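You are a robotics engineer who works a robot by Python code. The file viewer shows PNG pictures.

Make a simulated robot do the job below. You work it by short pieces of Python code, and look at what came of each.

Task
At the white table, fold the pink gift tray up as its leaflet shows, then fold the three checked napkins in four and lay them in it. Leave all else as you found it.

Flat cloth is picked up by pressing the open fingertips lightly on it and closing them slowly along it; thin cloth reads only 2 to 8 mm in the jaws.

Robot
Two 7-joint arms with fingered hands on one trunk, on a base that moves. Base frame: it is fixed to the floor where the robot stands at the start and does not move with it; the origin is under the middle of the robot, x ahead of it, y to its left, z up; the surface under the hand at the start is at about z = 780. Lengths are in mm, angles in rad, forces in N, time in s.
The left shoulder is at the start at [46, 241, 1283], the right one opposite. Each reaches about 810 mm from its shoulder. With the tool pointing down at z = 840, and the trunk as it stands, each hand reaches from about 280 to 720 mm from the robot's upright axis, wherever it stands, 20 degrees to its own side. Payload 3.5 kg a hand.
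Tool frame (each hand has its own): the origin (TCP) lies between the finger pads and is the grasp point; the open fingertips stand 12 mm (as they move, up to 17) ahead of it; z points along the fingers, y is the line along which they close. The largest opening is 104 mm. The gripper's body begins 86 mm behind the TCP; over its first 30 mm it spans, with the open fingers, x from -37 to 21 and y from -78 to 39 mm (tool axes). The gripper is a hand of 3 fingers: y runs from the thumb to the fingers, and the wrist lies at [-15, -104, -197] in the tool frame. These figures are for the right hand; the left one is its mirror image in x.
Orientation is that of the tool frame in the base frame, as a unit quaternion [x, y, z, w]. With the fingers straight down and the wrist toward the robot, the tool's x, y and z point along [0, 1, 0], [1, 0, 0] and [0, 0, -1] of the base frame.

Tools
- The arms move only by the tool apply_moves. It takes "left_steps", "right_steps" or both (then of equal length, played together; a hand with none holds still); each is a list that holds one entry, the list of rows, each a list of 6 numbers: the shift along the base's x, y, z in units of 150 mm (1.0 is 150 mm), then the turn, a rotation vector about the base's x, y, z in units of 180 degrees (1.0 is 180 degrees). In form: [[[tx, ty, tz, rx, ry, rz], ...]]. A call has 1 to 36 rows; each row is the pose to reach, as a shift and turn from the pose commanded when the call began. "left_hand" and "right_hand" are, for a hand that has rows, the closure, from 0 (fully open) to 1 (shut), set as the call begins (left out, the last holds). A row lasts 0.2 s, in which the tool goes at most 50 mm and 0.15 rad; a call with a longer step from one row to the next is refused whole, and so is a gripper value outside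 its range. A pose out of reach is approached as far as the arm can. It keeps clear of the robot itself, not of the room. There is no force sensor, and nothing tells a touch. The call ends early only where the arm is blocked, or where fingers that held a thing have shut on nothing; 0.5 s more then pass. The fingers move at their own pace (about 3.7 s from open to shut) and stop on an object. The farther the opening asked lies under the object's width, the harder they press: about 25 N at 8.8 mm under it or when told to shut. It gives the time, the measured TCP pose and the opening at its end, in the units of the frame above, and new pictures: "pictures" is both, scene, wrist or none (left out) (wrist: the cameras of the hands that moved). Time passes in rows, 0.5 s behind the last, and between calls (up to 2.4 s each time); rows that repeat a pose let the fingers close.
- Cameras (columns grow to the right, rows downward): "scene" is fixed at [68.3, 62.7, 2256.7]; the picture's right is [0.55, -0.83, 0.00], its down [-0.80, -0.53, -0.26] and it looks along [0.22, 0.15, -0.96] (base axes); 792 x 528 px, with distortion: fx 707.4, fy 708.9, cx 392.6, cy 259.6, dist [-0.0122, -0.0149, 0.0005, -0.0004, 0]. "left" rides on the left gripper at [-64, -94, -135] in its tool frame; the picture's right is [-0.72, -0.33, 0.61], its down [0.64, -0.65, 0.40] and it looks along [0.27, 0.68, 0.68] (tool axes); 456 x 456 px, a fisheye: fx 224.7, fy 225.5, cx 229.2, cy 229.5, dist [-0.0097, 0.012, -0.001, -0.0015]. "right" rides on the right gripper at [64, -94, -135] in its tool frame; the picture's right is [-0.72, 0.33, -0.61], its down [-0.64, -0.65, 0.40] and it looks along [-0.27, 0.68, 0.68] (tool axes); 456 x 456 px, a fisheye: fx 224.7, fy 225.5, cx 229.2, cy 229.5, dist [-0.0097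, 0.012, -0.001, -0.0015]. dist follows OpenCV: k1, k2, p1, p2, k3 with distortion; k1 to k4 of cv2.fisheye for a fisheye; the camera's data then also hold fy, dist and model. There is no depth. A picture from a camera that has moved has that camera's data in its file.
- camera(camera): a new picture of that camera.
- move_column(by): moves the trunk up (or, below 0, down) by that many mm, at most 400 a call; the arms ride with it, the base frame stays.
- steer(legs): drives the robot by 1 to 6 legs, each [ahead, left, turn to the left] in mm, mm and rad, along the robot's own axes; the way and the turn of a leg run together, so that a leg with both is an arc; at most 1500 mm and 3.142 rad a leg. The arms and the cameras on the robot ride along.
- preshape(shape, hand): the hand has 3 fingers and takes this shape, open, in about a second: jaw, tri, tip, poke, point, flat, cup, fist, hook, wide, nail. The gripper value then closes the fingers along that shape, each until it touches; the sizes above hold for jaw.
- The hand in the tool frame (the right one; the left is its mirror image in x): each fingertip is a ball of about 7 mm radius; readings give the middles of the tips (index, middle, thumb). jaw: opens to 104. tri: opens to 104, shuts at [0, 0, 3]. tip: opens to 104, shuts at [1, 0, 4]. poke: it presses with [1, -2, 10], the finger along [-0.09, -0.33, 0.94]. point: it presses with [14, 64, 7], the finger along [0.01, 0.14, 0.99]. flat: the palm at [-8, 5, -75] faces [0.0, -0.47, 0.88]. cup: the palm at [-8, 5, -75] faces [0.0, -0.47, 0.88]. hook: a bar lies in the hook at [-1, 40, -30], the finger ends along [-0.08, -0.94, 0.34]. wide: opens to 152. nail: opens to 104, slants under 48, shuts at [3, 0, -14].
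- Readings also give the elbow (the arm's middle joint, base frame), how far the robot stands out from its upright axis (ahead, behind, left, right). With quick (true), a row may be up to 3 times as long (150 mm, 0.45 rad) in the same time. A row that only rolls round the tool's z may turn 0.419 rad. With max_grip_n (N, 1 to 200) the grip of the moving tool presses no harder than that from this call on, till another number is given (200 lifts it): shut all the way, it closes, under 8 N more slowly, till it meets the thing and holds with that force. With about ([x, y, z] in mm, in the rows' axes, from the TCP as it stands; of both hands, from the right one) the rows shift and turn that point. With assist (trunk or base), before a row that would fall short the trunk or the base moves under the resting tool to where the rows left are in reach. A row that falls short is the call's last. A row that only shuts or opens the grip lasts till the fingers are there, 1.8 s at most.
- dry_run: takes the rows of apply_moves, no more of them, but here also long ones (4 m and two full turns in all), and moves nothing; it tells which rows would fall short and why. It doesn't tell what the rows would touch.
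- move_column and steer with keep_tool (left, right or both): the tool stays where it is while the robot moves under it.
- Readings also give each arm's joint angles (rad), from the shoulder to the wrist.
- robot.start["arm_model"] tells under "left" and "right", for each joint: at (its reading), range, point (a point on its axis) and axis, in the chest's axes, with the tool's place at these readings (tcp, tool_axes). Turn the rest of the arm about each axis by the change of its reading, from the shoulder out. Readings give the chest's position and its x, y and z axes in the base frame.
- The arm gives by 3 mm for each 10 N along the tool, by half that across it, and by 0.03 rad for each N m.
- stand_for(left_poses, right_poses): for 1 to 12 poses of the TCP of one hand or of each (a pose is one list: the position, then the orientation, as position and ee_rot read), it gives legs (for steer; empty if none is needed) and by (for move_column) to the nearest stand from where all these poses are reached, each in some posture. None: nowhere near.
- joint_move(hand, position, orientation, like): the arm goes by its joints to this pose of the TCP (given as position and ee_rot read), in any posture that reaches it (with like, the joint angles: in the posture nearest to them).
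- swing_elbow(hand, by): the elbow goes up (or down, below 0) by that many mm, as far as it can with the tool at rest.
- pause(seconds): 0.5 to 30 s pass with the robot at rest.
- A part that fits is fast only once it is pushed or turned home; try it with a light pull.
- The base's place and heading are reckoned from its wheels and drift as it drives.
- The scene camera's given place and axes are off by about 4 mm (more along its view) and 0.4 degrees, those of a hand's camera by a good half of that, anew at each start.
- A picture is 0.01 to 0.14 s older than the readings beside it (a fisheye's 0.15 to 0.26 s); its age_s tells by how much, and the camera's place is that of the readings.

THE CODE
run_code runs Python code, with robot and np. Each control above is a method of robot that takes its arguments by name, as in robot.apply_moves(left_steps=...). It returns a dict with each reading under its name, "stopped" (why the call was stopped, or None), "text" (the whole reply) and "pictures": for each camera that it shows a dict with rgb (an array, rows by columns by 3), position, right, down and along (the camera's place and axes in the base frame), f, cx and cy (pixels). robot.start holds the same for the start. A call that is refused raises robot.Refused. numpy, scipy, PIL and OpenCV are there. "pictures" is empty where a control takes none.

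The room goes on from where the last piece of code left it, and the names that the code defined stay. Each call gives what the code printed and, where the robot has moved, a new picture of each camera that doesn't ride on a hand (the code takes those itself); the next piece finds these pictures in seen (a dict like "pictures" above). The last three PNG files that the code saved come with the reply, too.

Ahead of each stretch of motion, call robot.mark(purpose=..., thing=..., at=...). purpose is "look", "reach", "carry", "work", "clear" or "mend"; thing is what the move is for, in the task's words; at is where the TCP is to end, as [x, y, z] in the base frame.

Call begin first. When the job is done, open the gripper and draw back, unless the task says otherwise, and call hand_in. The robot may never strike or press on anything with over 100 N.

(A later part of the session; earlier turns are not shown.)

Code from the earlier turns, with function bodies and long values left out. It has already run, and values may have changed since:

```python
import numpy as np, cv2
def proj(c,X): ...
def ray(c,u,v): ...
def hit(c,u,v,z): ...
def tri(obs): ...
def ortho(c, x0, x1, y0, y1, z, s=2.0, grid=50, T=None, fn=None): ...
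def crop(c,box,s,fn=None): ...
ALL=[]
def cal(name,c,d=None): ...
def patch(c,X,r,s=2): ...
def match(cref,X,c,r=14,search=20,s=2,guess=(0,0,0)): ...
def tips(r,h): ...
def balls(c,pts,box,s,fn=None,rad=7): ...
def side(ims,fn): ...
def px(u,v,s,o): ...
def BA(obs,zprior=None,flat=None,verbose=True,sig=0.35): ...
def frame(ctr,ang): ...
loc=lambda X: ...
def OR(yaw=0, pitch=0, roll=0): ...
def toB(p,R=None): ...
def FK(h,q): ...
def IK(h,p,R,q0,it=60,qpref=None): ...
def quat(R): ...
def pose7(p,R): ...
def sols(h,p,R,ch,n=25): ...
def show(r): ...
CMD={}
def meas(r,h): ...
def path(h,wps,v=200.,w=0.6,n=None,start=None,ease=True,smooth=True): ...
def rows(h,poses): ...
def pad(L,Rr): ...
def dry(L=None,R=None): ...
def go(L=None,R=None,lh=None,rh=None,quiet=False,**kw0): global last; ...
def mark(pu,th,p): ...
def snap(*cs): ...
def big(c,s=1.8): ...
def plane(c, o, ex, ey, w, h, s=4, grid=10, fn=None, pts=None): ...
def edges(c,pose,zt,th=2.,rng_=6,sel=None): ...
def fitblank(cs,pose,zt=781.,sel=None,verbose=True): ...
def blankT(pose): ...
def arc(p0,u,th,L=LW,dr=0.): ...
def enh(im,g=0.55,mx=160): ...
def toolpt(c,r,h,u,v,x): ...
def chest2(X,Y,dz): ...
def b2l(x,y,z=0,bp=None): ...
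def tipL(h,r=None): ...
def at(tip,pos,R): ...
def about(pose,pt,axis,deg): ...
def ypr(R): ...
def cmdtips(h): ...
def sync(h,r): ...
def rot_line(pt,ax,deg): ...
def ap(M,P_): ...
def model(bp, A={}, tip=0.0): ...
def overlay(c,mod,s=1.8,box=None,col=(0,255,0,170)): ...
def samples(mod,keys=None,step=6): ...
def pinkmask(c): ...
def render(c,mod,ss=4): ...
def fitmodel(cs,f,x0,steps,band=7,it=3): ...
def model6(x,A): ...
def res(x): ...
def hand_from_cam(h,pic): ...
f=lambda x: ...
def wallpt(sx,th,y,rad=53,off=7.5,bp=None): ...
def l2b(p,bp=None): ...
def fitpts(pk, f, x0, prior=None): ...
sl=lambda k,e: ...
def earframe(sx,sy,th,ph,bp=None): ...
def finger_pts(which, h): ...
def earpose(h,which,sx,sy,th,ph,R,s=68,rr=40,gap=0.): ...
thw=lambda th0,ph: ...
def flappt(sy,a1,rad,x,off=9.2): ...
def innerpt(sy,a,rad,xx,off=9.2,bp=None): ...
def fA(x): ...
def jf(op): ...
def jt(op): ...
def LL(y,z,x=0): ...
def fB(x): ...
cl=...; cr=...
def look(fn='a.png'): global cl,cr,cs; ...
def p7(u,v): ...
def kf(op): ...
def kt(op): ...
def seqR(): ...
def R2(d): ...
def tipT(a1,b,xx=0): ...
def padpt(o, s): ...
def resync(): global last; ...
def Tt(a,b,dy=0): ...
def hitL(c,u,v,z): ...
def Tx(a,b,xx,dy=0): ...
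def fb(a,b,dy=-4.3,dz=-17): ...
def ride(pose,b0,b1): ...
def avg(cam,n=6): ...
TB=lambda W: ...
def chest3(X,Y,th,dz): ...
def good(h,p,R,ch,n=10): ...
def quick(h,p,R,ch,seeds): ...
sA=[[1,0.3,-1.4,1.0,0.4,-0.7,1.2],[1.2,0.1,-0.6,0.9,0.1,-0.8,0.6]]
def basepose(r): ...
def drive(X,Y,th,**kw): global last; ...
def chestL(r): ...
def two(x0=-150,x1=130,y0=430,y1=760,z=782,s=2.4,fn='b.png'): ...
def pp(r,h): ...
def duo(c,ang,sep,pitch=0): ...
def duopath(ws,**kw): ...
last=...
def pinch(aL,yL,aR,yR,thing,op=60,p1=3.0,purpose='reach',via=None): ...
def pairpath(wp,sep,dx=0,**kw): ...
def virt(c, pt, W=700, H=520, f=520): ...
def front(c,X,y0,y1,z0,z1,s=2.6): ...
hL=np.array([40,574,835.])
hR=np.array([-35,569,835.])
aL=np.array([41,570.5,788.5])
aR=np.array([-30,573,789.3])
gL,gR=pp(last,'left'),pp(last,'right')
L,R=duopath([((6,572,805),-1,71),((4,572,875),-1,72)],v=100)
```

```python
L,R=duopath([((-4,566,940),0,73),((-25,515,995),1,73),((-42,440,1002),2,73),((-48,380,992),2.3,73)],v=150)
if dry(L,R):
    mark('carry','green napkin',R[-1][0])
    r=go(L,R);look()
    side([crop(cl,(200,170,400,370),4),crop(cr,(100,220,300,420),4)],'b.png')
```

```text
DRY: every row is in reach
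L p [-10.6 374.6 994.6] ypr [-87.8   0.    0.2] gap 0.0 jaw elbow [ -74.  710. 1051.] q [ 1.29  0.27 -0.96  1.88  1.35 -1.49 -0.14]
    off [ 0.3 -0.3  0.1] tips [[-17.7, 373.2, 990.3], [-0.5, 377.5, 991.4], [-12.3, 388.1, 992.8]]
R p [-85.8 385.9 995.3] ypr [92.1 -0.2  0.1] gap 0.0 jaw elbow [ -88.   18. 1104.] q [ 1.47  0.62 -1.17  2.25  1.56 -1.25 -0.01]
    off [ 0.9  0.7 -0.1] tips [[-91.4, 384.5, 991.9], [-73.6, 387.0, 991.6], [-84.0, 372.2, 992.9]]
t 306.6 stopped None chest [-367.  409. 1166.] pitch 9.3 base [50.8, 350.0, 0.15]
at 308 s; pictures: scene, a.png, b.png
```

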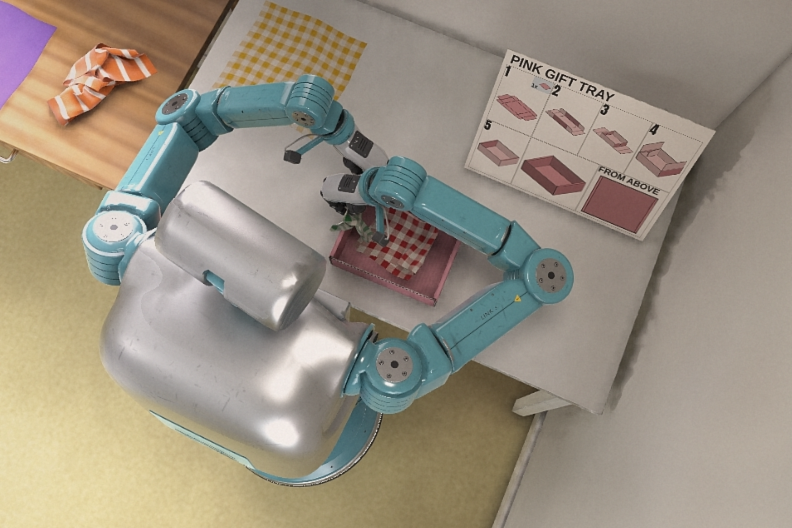

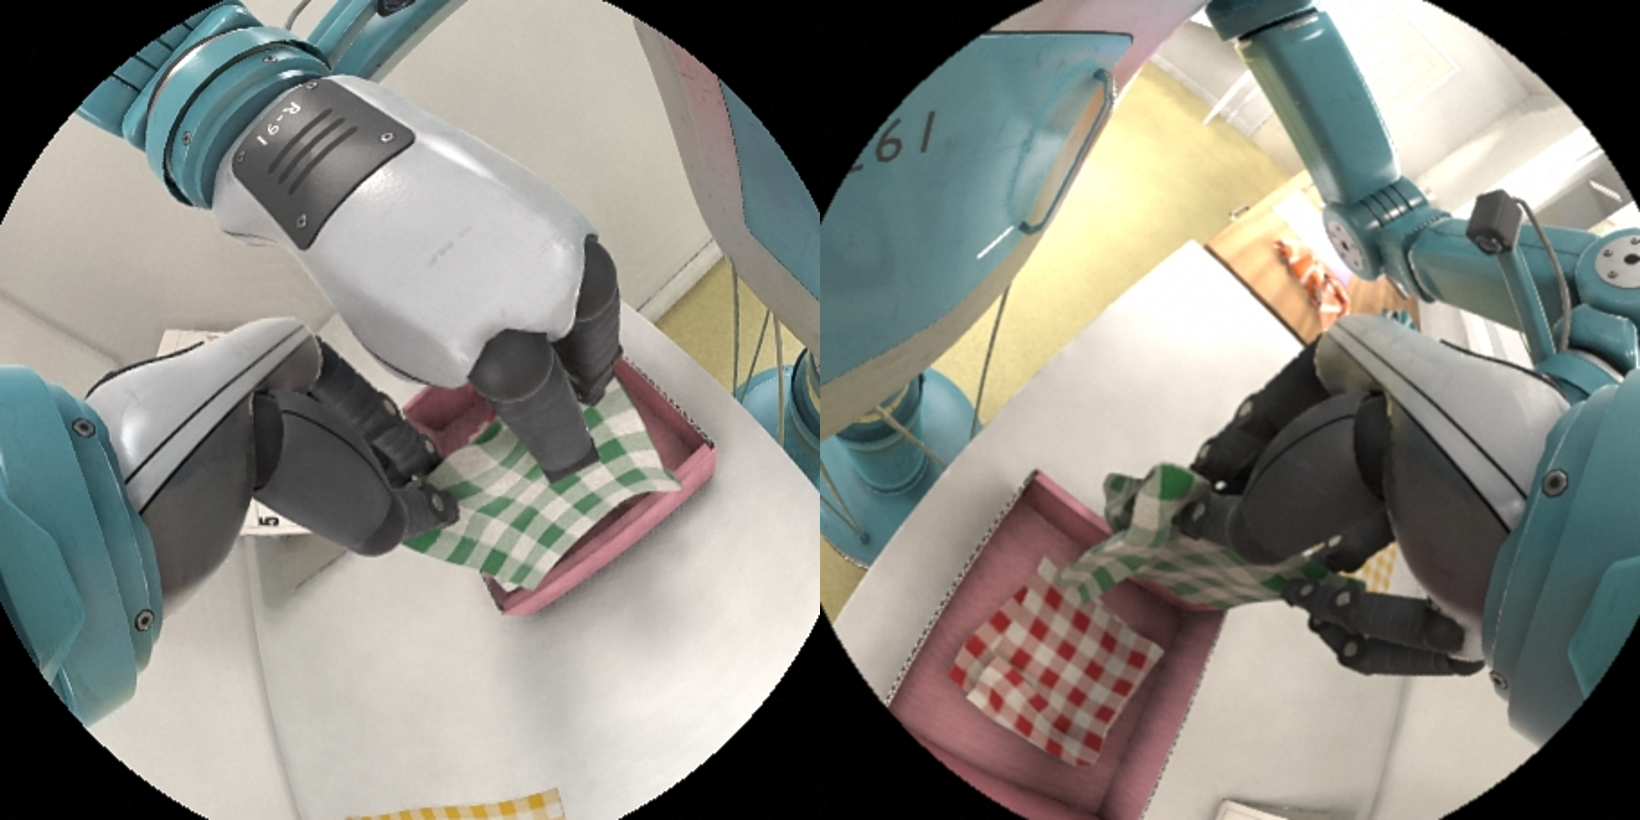

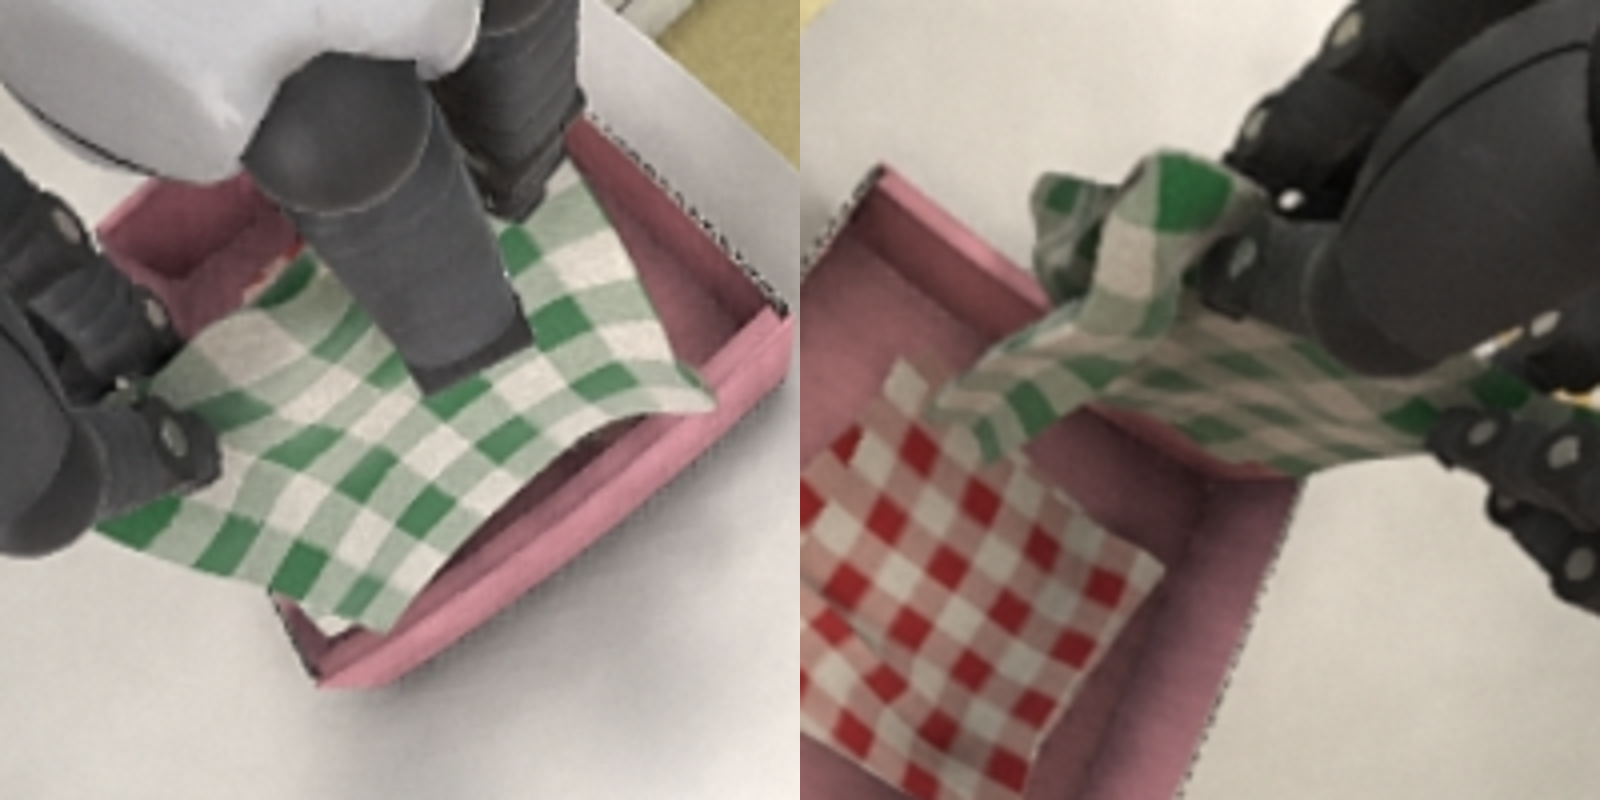

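```python
print([hitL(cr,(1062-820)/1.8,580/1.8,z).round(0).tolist() for z in (880,895)],[hitL(cr,(1200-820)/1.8,610/1.8,z).round(0).tolist() for z in (880,895)])
L,R=duopath([((-49,392,950),2.3,73),((-49,392,903),2.3,73),((-47,352,884),2.3,73),((-46,318,860),2.3,73)],v=100)
if dry(L,R):
    mark('carry','green napkin',R[-1][0])
    r=go(L,R);look()
    side([crop(cl,(200,170,456,426),3.1),crop(cr,(100,180,330,410),3.45)],'b.png')
```

```text
[[-94.0, 340.0, 880.0], [-96.0, 337.0, 895.0]] [[1.0, 377.0, 880.0], [-7.0, 372.0, 895.0]]
DRY: every row is in reach
L p [ -9.1 313.  862.1] ypr [-87.9   0.    0.2] gap 0.0 jaw elbow [-102.  669.  990.] q [ 1.09  0.14 -1.14  1.66  1.09 -1.26 -0.27]
    off [-0.2  0.1 -0.4] tips [[-16.2, 311.6, 857.8], [1.0, 315.9, 858.9], [-10.8, 326.5, 860.3]]
R p [-83.8 323.9 863.7] ypr [92.1 -0.1  0.1] gap 0.0 jaw elbow [-158.  -44. 1056.] q [ 1.18  0.88 -1.33  2.25  1.37 -1.01 -0.33]
    off [0.8 0.6 0.3] tips [[-89.5, 322.5, 860.3], [-70.9, 325.0, 860.0], [-82.0, 310.1, 861.3]]
t 312.1 stopped None chest [-367.  409. 1166.] pitch 9.3 base [50.8, 350.0, 0.15]
at 312 s; pictures: scene, a.png, b.png
```

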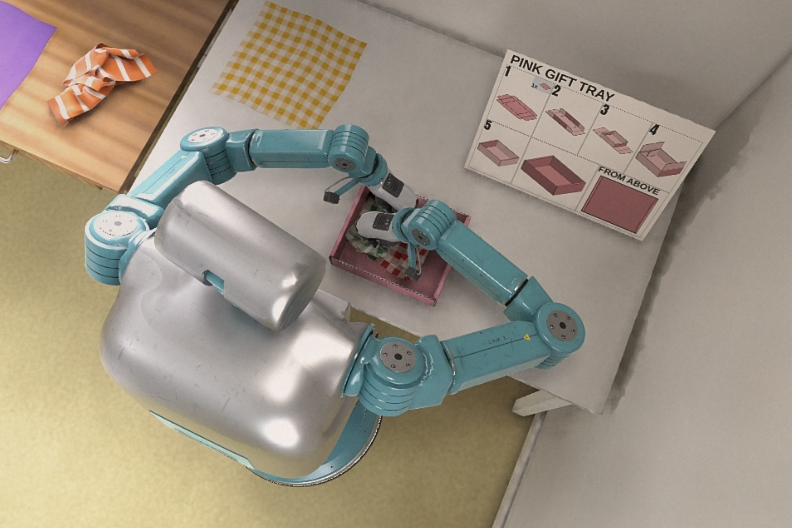

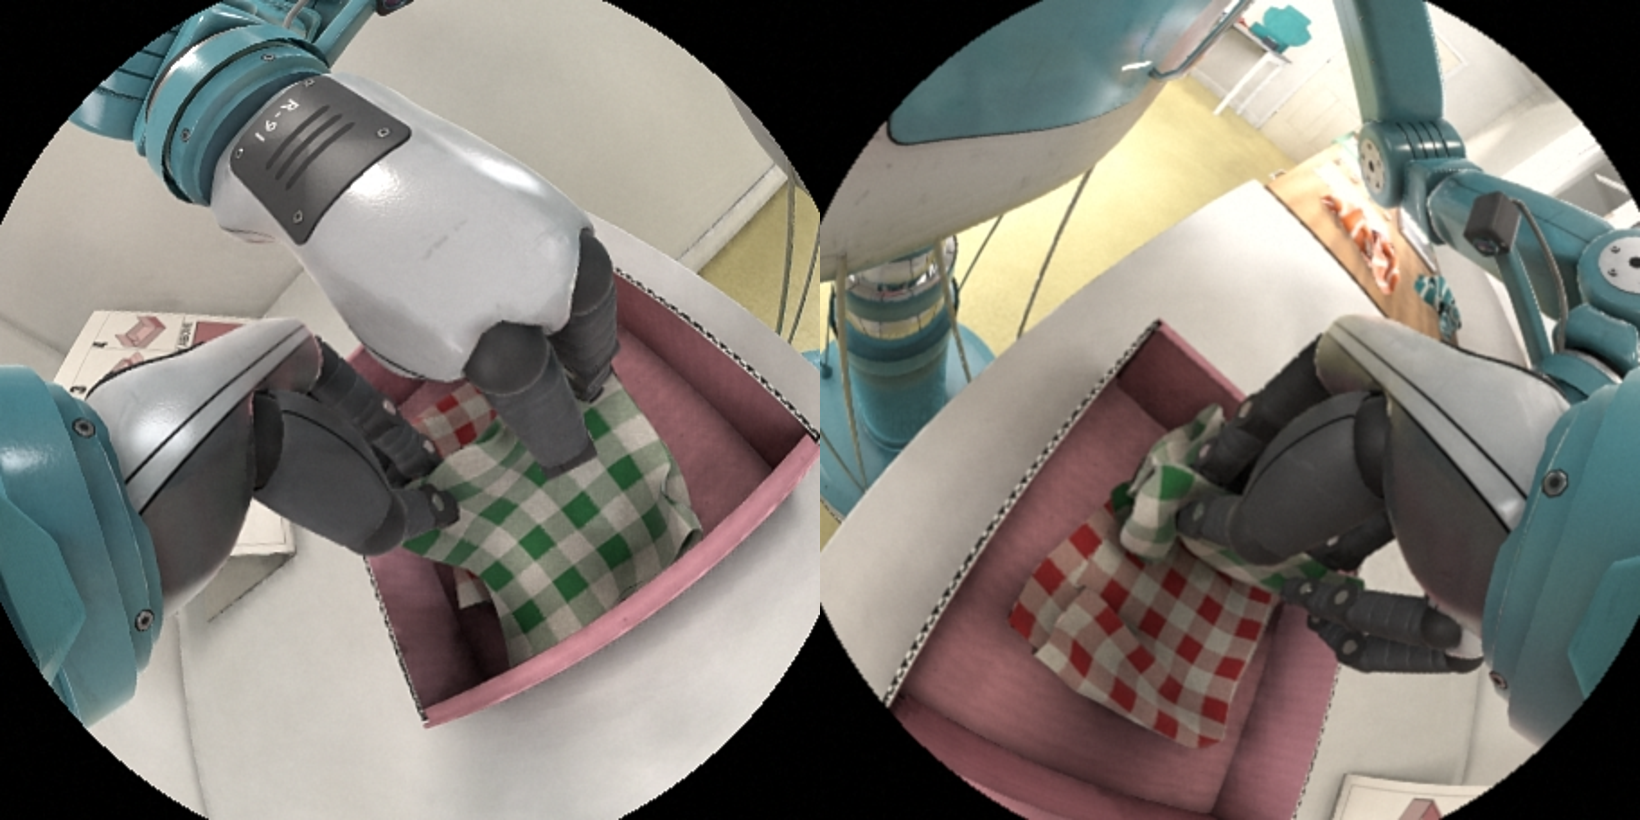

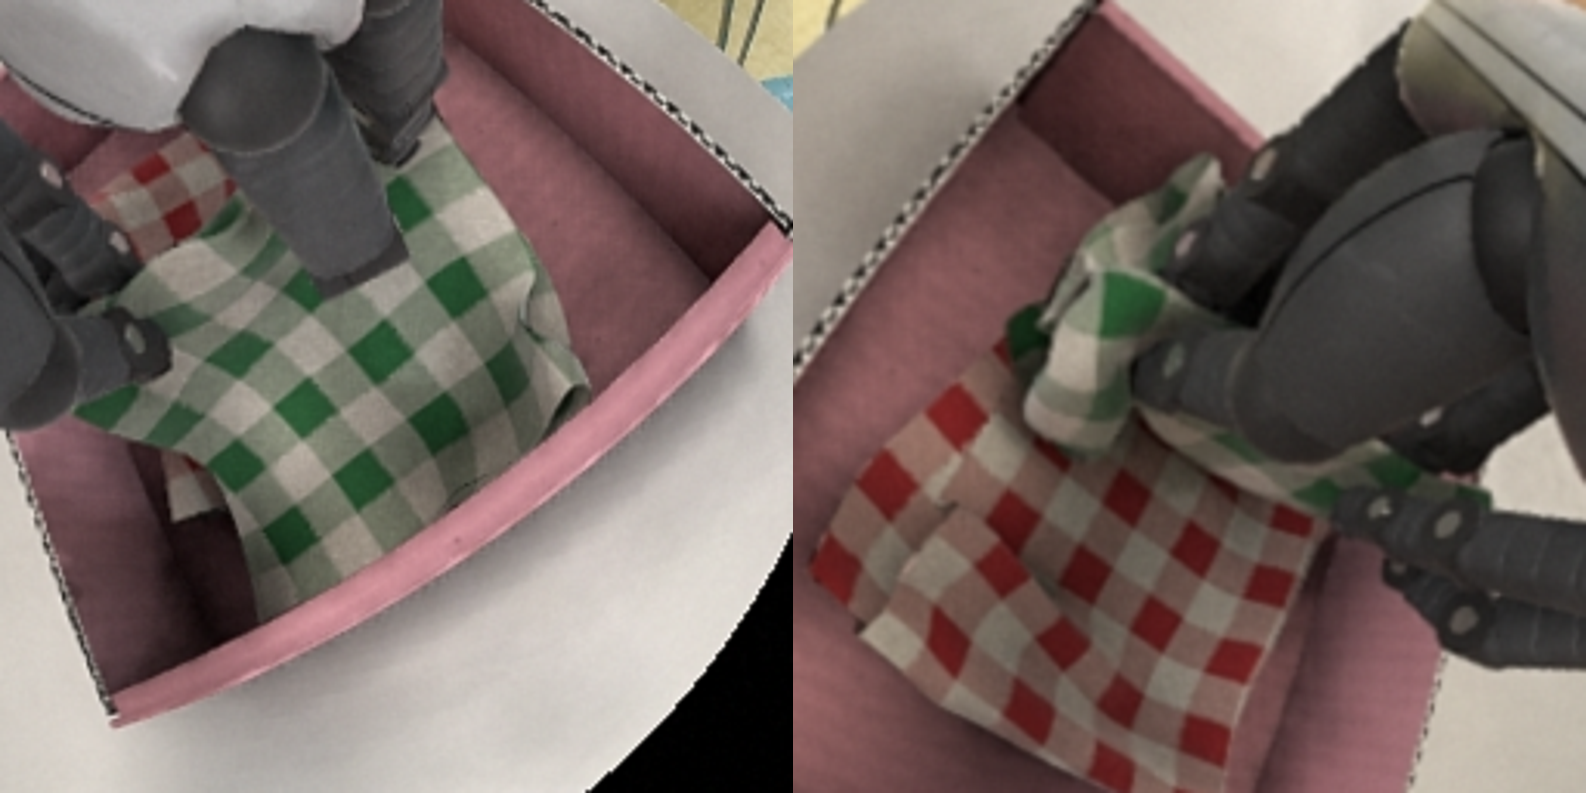

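```python
L,R=duopath([((-44,278,834),2.3,73),((-43,253,815),2.3,73)],v=90)
if dry(L,R):
    mark('carry','green napkin',R[-1][0])
    r=go(L,R);look();two(-170,80,160,430,797,2.9)
```

```text
DRY: every row is in reach
L p [ -5.9 248.3 817.5] ypr [-87.9   0.    0.2] gap 0.0 jaw elbow [-102.  611.  993.] q [ 1.1  -0.04 -1.27  1.37  1.06 -1.09 -0.31]
    off [-0.   0.4 -0. ] tips [[-13.1, 247.0, 813.2], [4.2, 251.2, 814.3], [-7.6, 261.8, 815.7]]
R p [-80.8 258.8 819. ] ypr [91.9 -0.2  0.1] gap 0.0 jaw elbow [-205.  -80. 1063.] q [ 1.06  1.07 -1.35  2.18  1.47 -0.9  -0.64]
    off [0.8 0.5 0.6] tips [[-86.5, 257.4, 815.6], [-67.8, 259.9, 815.3], [-79.0, 245.0, 816.6]]
t 314.2 stopped None chest [-367.  409. 1166.] pitch 9.3 base [50.8, 350.0, 0.15]
at 314 s; pictures: scene, a.png, b.png
```

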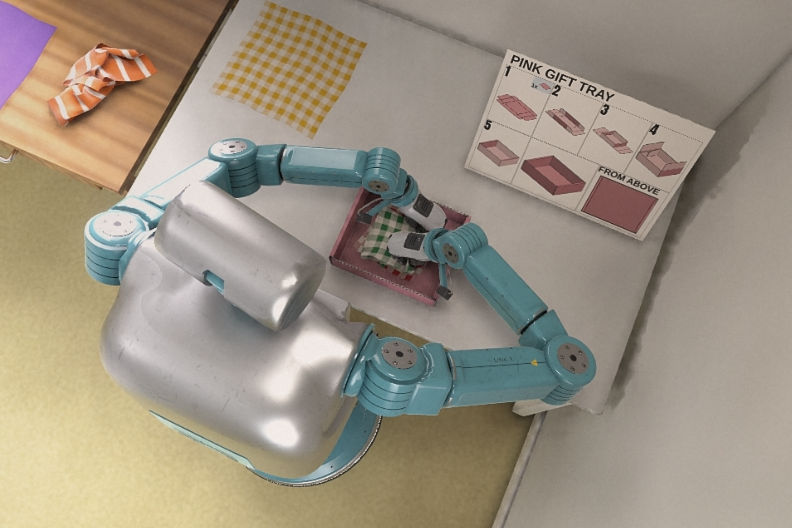

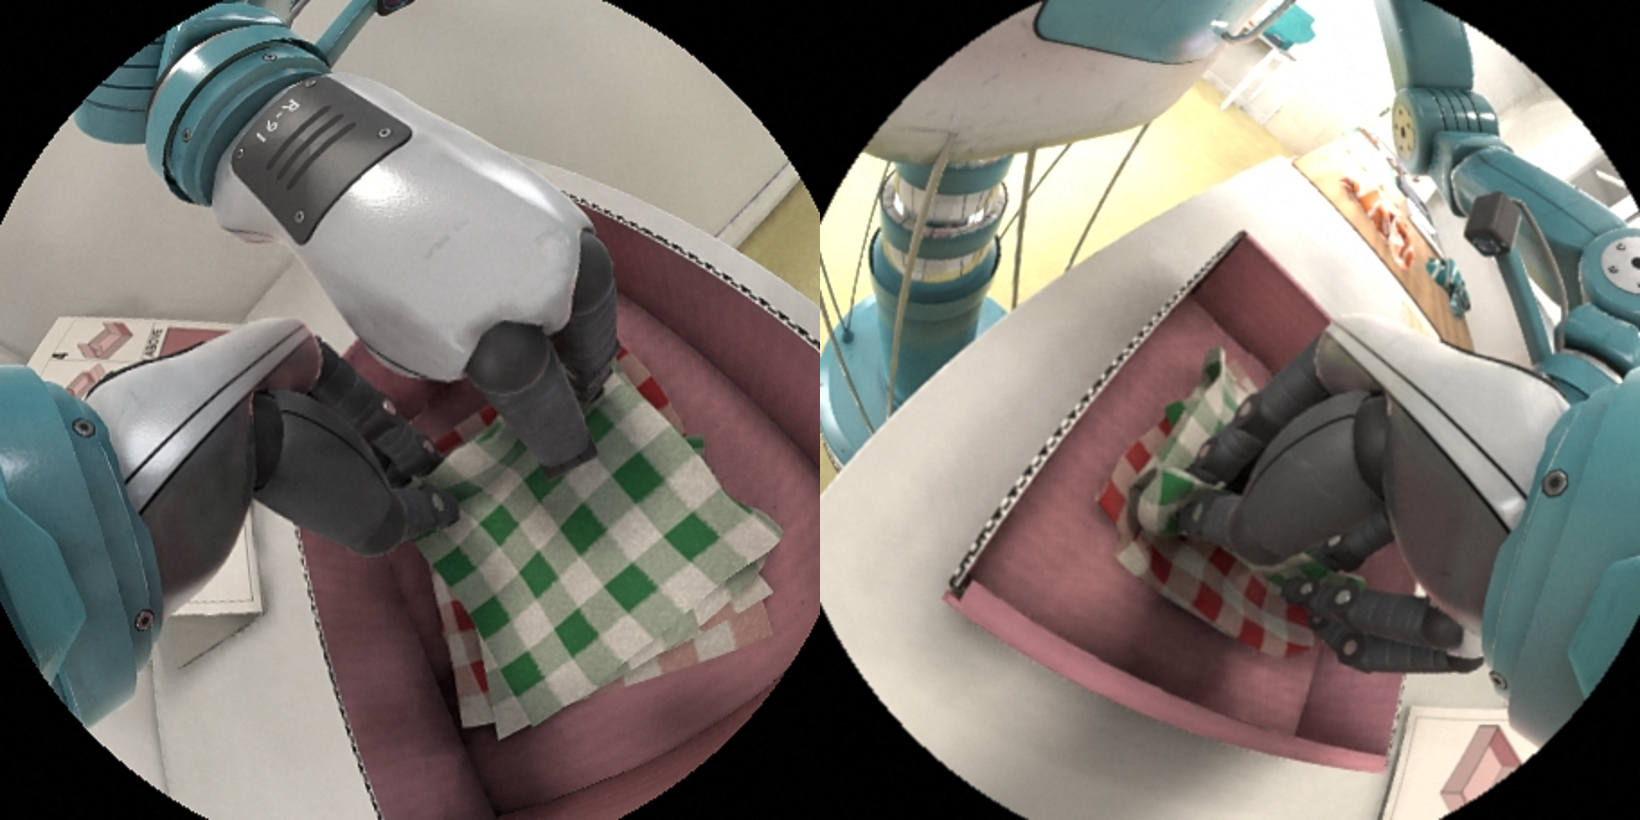

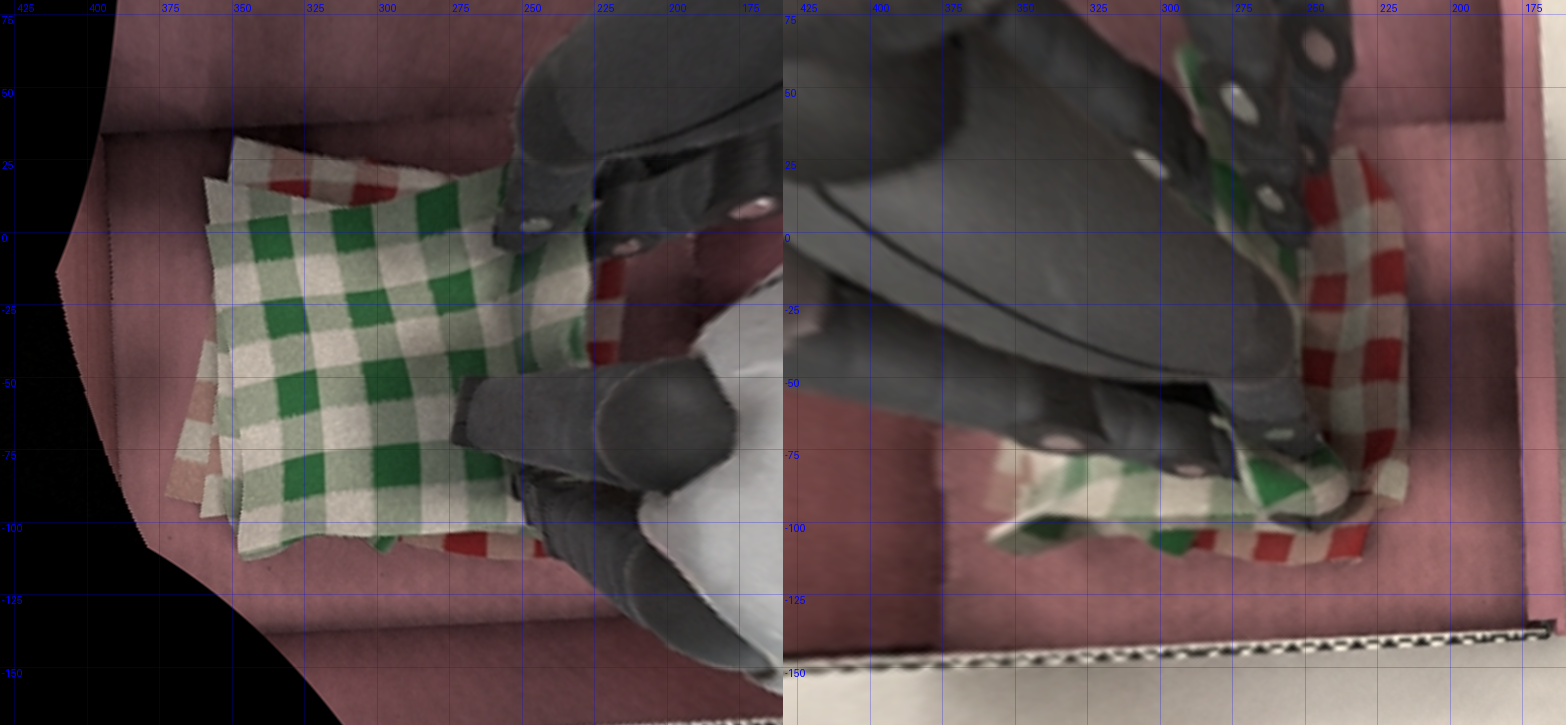

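```python
a=avg('left',4);b_=avg('right',4);s_=avg('scene',4)
side([virt(a,[-60,320,797],800,700,700),virt(b_,[-90,290,800],800,700,1000)],'a.png')
crop(s_,(340,195,430,285),9,'b.png')
print(tri([(a,697/1.8,443/1.8),(b_,(1172-820)/1.8,412/1.8)]),loc(tri([(a,697/1.8,443/1.8),(b_,(1172-820)/1.8,412/1.8)])[0]))
prev=[cal(*x) for x in ALL if x[0]=='right'][-6]
print(hitL(prev,(1118-820)/1.8,492/1.8,795))
```

```text
(array([381.24307634, 282.44277716, 794.03415217]), [array([-0.8,  0.4]), array([-0.3, -0.6])]) [-107.33889204  297.23667841  794.03415217]
[-101.1147231   328.61379718  795.        ]
at 314 s; pictures: a.png, b.png
```

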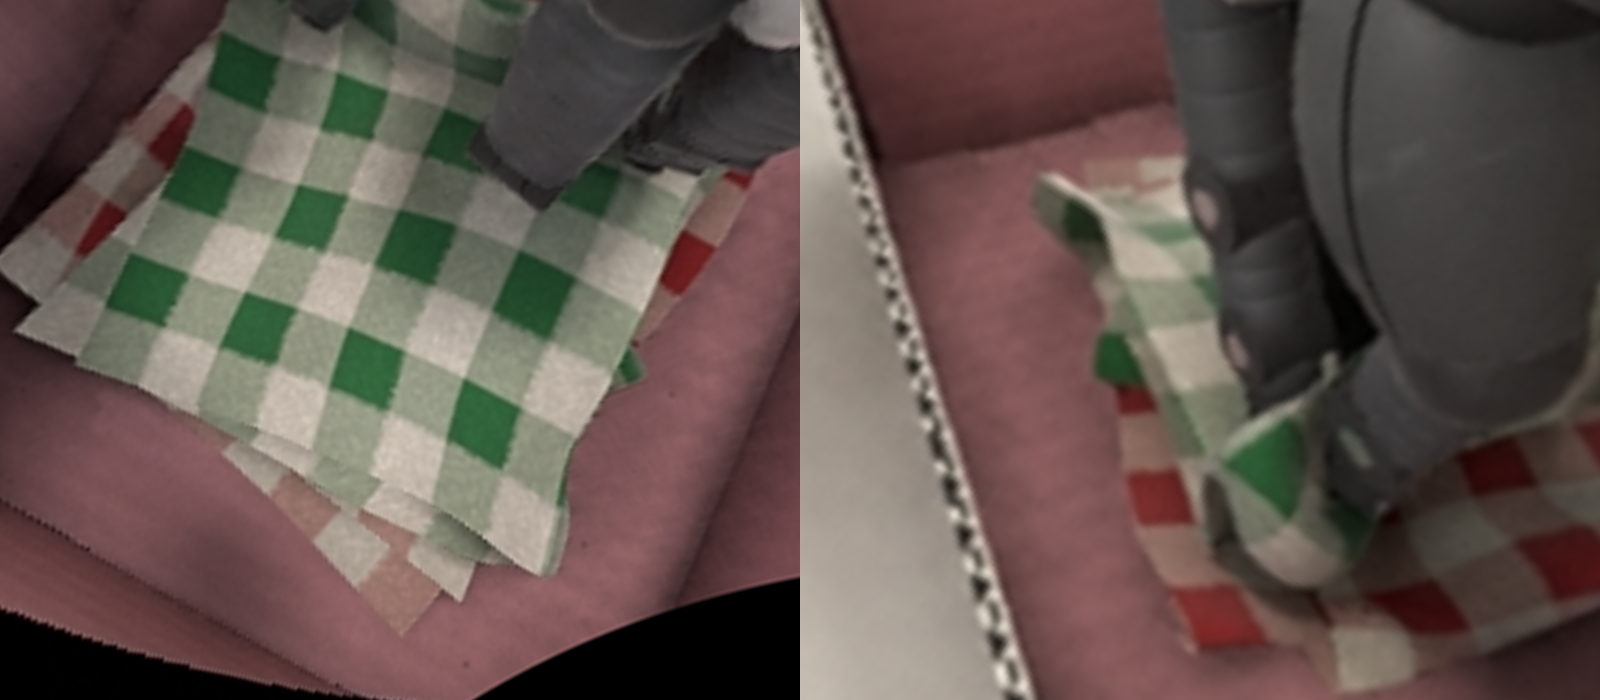

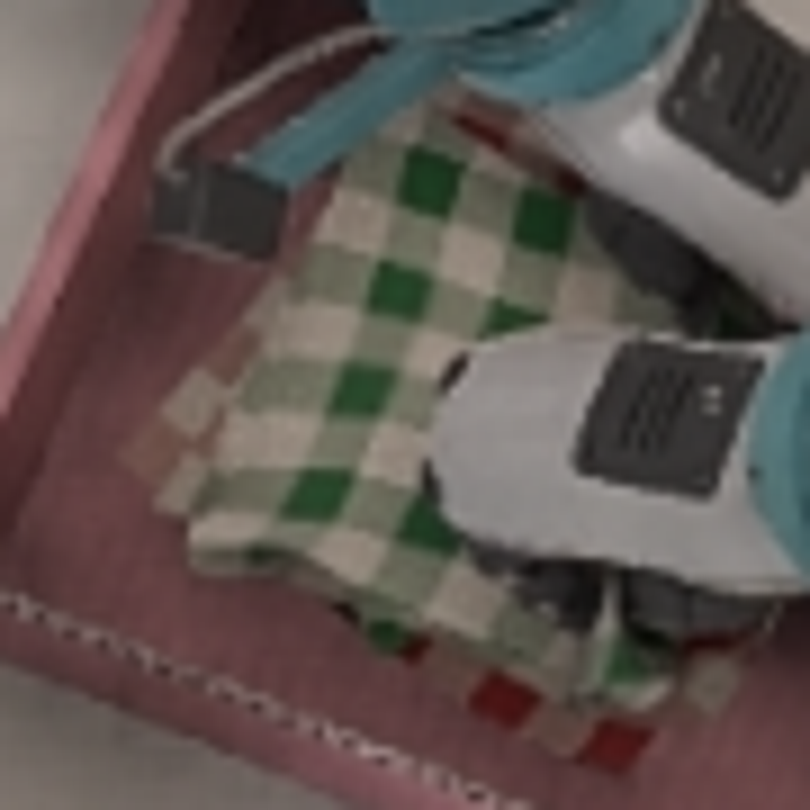

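```python
(pl_,RL_),(pr_,RR_)=CMD['left'],CMD['right']
L=[CMD['left']]*2+path('left',[(pl_+[0,-8,6],RL_),(pl_+[0,-8,30],RL_),(pl_+[6,8,70],RL_),(np.array([55,350,925.]),OR(-65))],v=150)
R=[CMD['right']]*2+path('right',[(pr_+[0,-9,6],RR_),(pr_+[0,-9,30],RR_),(pr_+[0,-7,70],RR_),(np.array([-35,240,925.]),OR(66))],n=len(L)-2)
if dry(L,R):
    mark('clear','green napkin',R[-1][0])
    r=go(L,R,lh=1-28/104,rh=1-28/104);look();two(-170,80,160,430,800,2.9)
sE=sA+[[1.2,0,-0.9,0.7,.35,-.9,.6]]
for X,Y,th in [(-425,520,10),(-425,540,8),(-425,560,6),(-425,600,0),(-425,560,10),(-425,500,14)]:
    c_=chest3(X,Y,th,-118);print(X,Y,th,[float(quick(h,p,R,c_,sE)) for h,p,R in [('left',(234,802,787),OR(0)),('right',(232,596,787),OR(0))]])
```

```text
DRY: every row is in reach
L p [ 54.8 350.5 925.3] ypr [-64.9  -0.2   0.1] gap 29.4 jaw elbow [ -68.  708. 1066.] q [ 1.38  0.28 -1.26  1.7   1.12 -1.18  0.2 ]
    off [-0.2  0.5  0.3] tips [[58.4, 328.5, 920.9], [73.7, 336.0, 920.8], [45.3, 370.3, 922.7]]
R p [-34.3 240.9 926.3] ypr [65.9  0.1  0.2] gap 28.1 jaw elbow [-212.  -97. 1110.] q [ 1.29  1.18 -1.22  2.31  1.44 -0.99 -0.04]
    off [0.7 0.9 1.3] tips [[-31.1, 261.8, 922.1], [-15.2, 256.1, 921.9], [-44.1, 220.7, 923.3]]
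t 317.5 stopped None chest [-367.  409. 1165.] pitch 9.3 base [50.8, 350.0, 0.15]
-425 520 10 [0.73, 0.44]
-425 540 8 [0.78, 0.44]
-425 560 6 [0.81, 0.45]
-425 600 0 [0.93, 0.39]
-425 560 10 [0.67, 0.58]
-425 500 14 [0.59, 0.49]
at 318 s; pictures: scene, a.png, b.png
```

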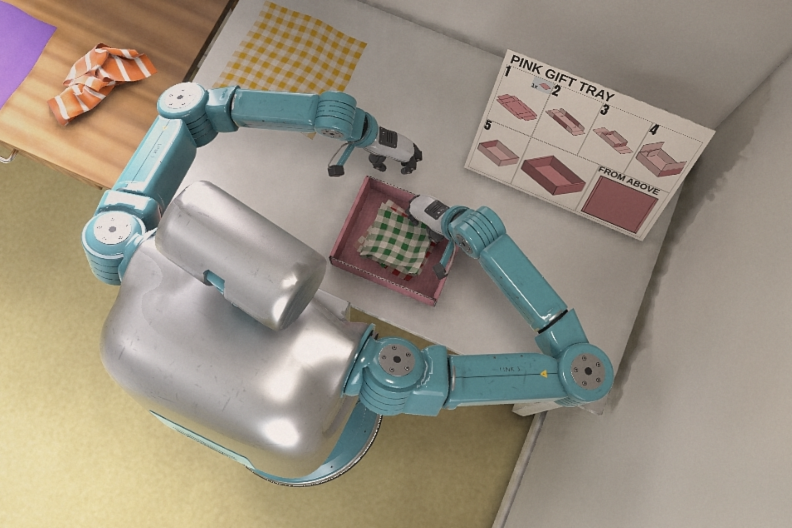

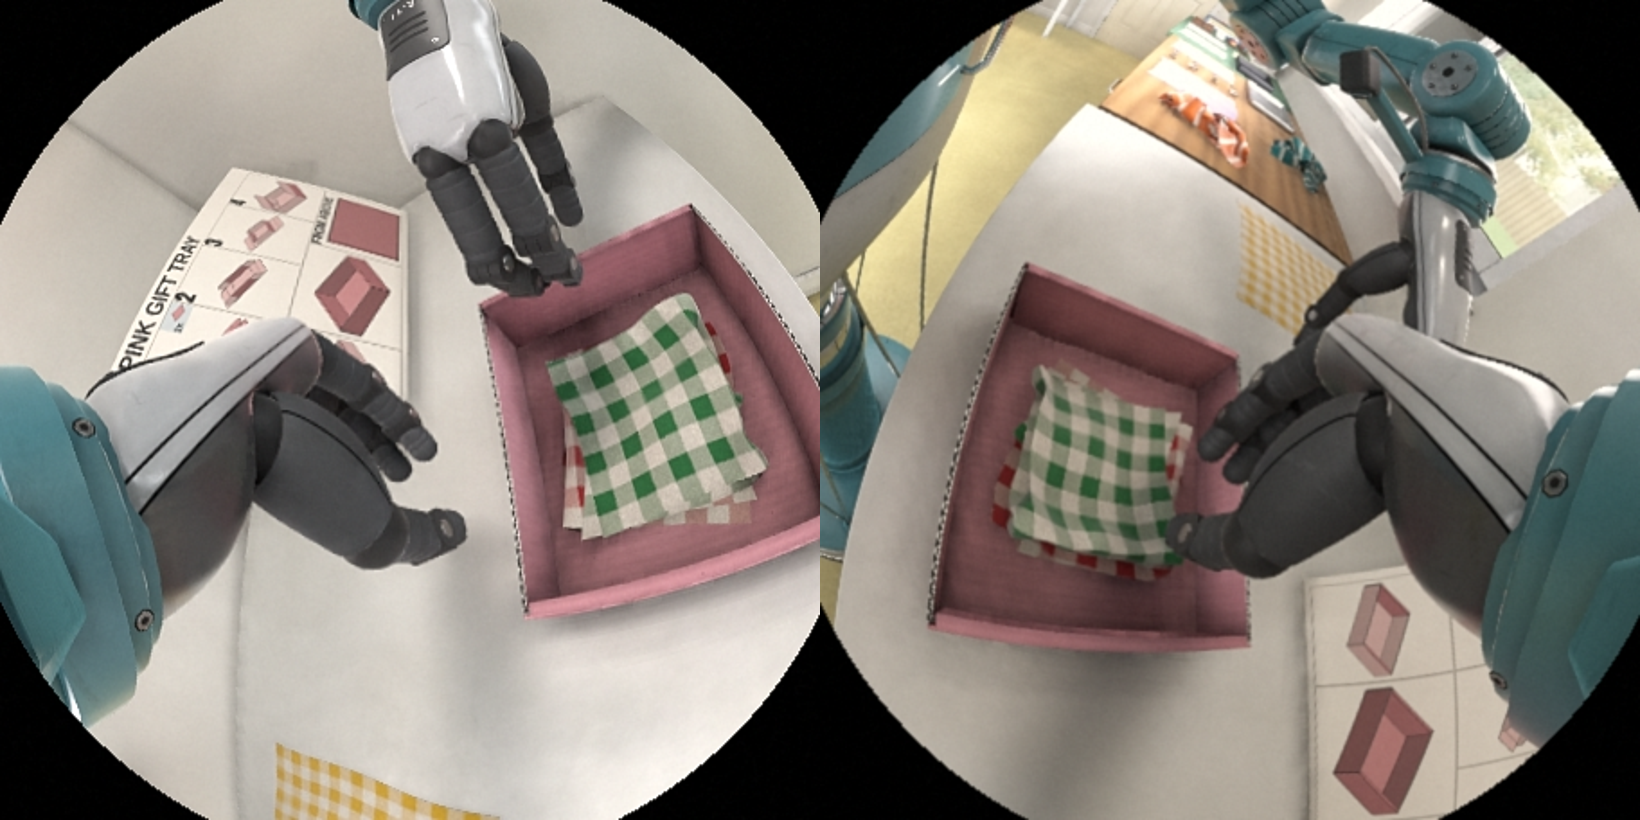

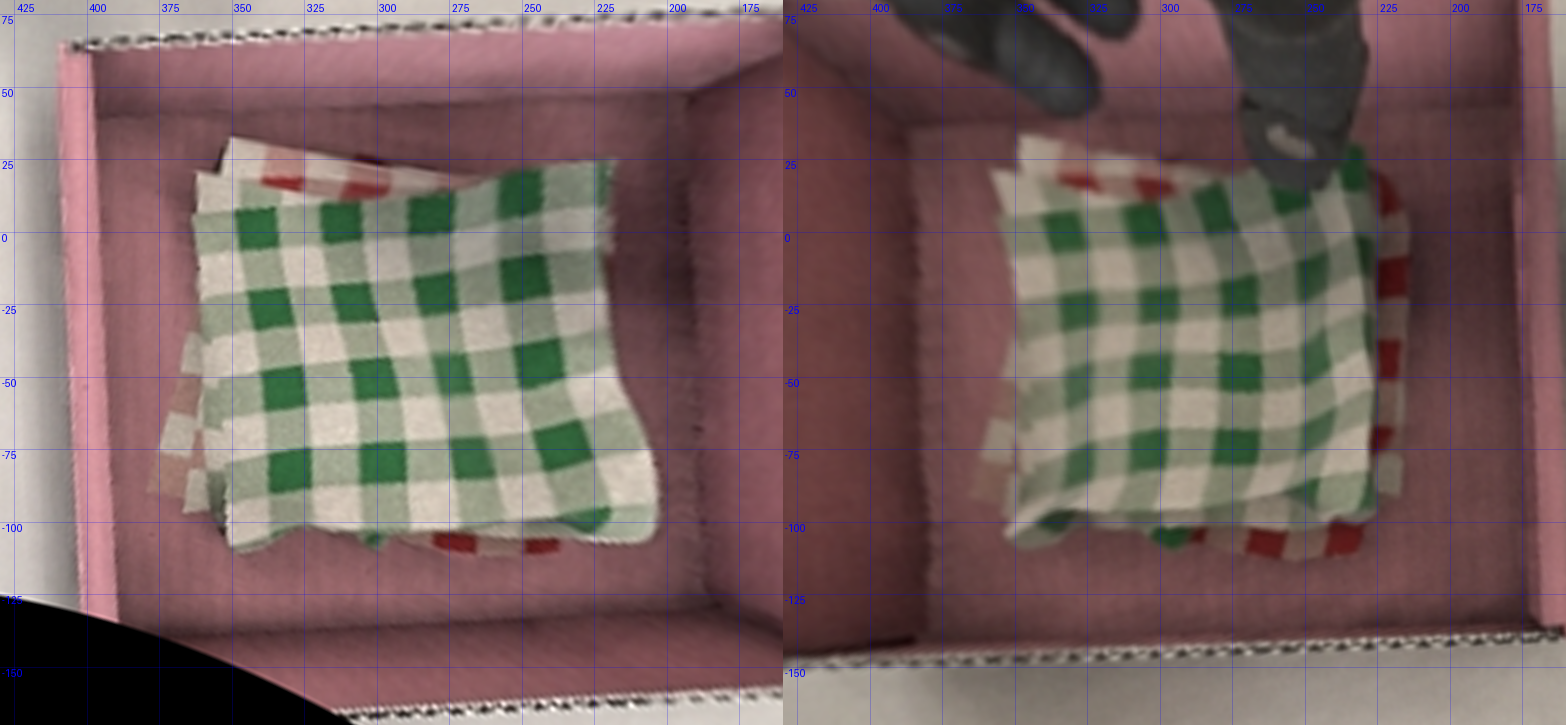

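```python
mark('reach','yellow napkin',[-17,429,925])
r=drive(-425,550,7.5)
hL=np.array([190,800,850.]);hR=np.array([190,596,850.])
L=path('left',[(np.array([130,700,905.]),OR(-20)),(hL,OR(0))],v=220,w=0.7)
R=path('right',[(np.array([90,530,915.]),OR(28)),(hR,OR(0))],v=220,w=0.7)
n=max(len(L),len(R))
L=path('left',[(np.array([130,700,905.]),OR(-20)),(hL,OR(0))],n=n);R=path('right',[(np.array([90,530,915.]),OR(28)),(hR,OR(0))],n=n)
exL=[(np.array([234,802,787.]),OR(0,2))];exR=[(np.array([232,596,787.]),OR(0,2))]
if dry(L+exL,R+exR):
    mark('reach','yellow napkin',hR)
    r=go(L,R,lh=1-60/104,rh=1-60/104);look();two(70,390,535,865,780.5)
```

```text
from [-425.1  410.4    0.6] leg [9.88800e+00 1.39292e+02 1.21000e-01]
sync left [ 0.2 -0.8  0.7] [-57.9  -0.3   0.1] [-57.9  -0.3   0.1]
sync right [ 0.1 -1.4  0.1] [73.   0.1  0.2] [73.   0.1  0.2]
L p [ 57.6 550.1 924.8] ypr [-57.9  -0.3   0.1] gap 29.4 jaw elbow [-109.  890. 1066.] q [ 1.38  0.28 -1.26  1.7   1.12 -1.18  0.2 ]
    off [-0.2  0.8 -0.7] tips [[63.9, 528.7, 920.4], [78.2, 538.0, 920.3], [45.8, 568.6, 922.2]]
R p [-17.5 430.4 926.1] ypr [73.   0.1  0.2] gap 28.1 jaw elbow [-151.   72. 1110.] q [ 1.29  1.18 -1.22  2.31  1.44 -0.99 -0.04]
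    off [-0.1  1.4 -0.1] tips [[-16.9, 451.6, 921.9], [-0.3, 447.9, 921.7], [-24.6, 409.2, 923.1]]
t 319.1 stopped None chest [-368.  556. 1165.] pitch 9.4 base [30.8, 486.9, 0.279]
[-425.7  548.7    7.9]
DRY: every row is in reach
L p [190.5 799.5 849.5] ypr [ 0.1  0.2 -0. ] gap 58.8 jaw elbow [-153.  960. 1045.] q [ 1.25  0.53 -1.18  1.4   0.73 -1.11  0.73]
    off [ 0.5 -0.5 -0.5] tips [[227.6, 793.1, 845.0], [227.4, 811.1, 845.3], [153.2, 799.5, 846.0]]
R p [190.9 596.9 849.3] ypr [ 0.1 -0.2  0. ] gap 59.8 jaw elbow [ -37.  330. 1045.] q [ 1.32  0.18 -1.32  1.32  0.52 -1.39  1.25]
    off [ 0.9  0.9 -0.7] tips [[228.1, 603.3, 845.7], [228.3, 586.6, 845.3], [153.3, 596.9, 846.4]]
t 322.4 stopped None chest [-368.  556. 1165.] pitch 9.4 base [30.7, 487.4, 0.279]
at 322 s; pictures: scene, a.png, b.png
```

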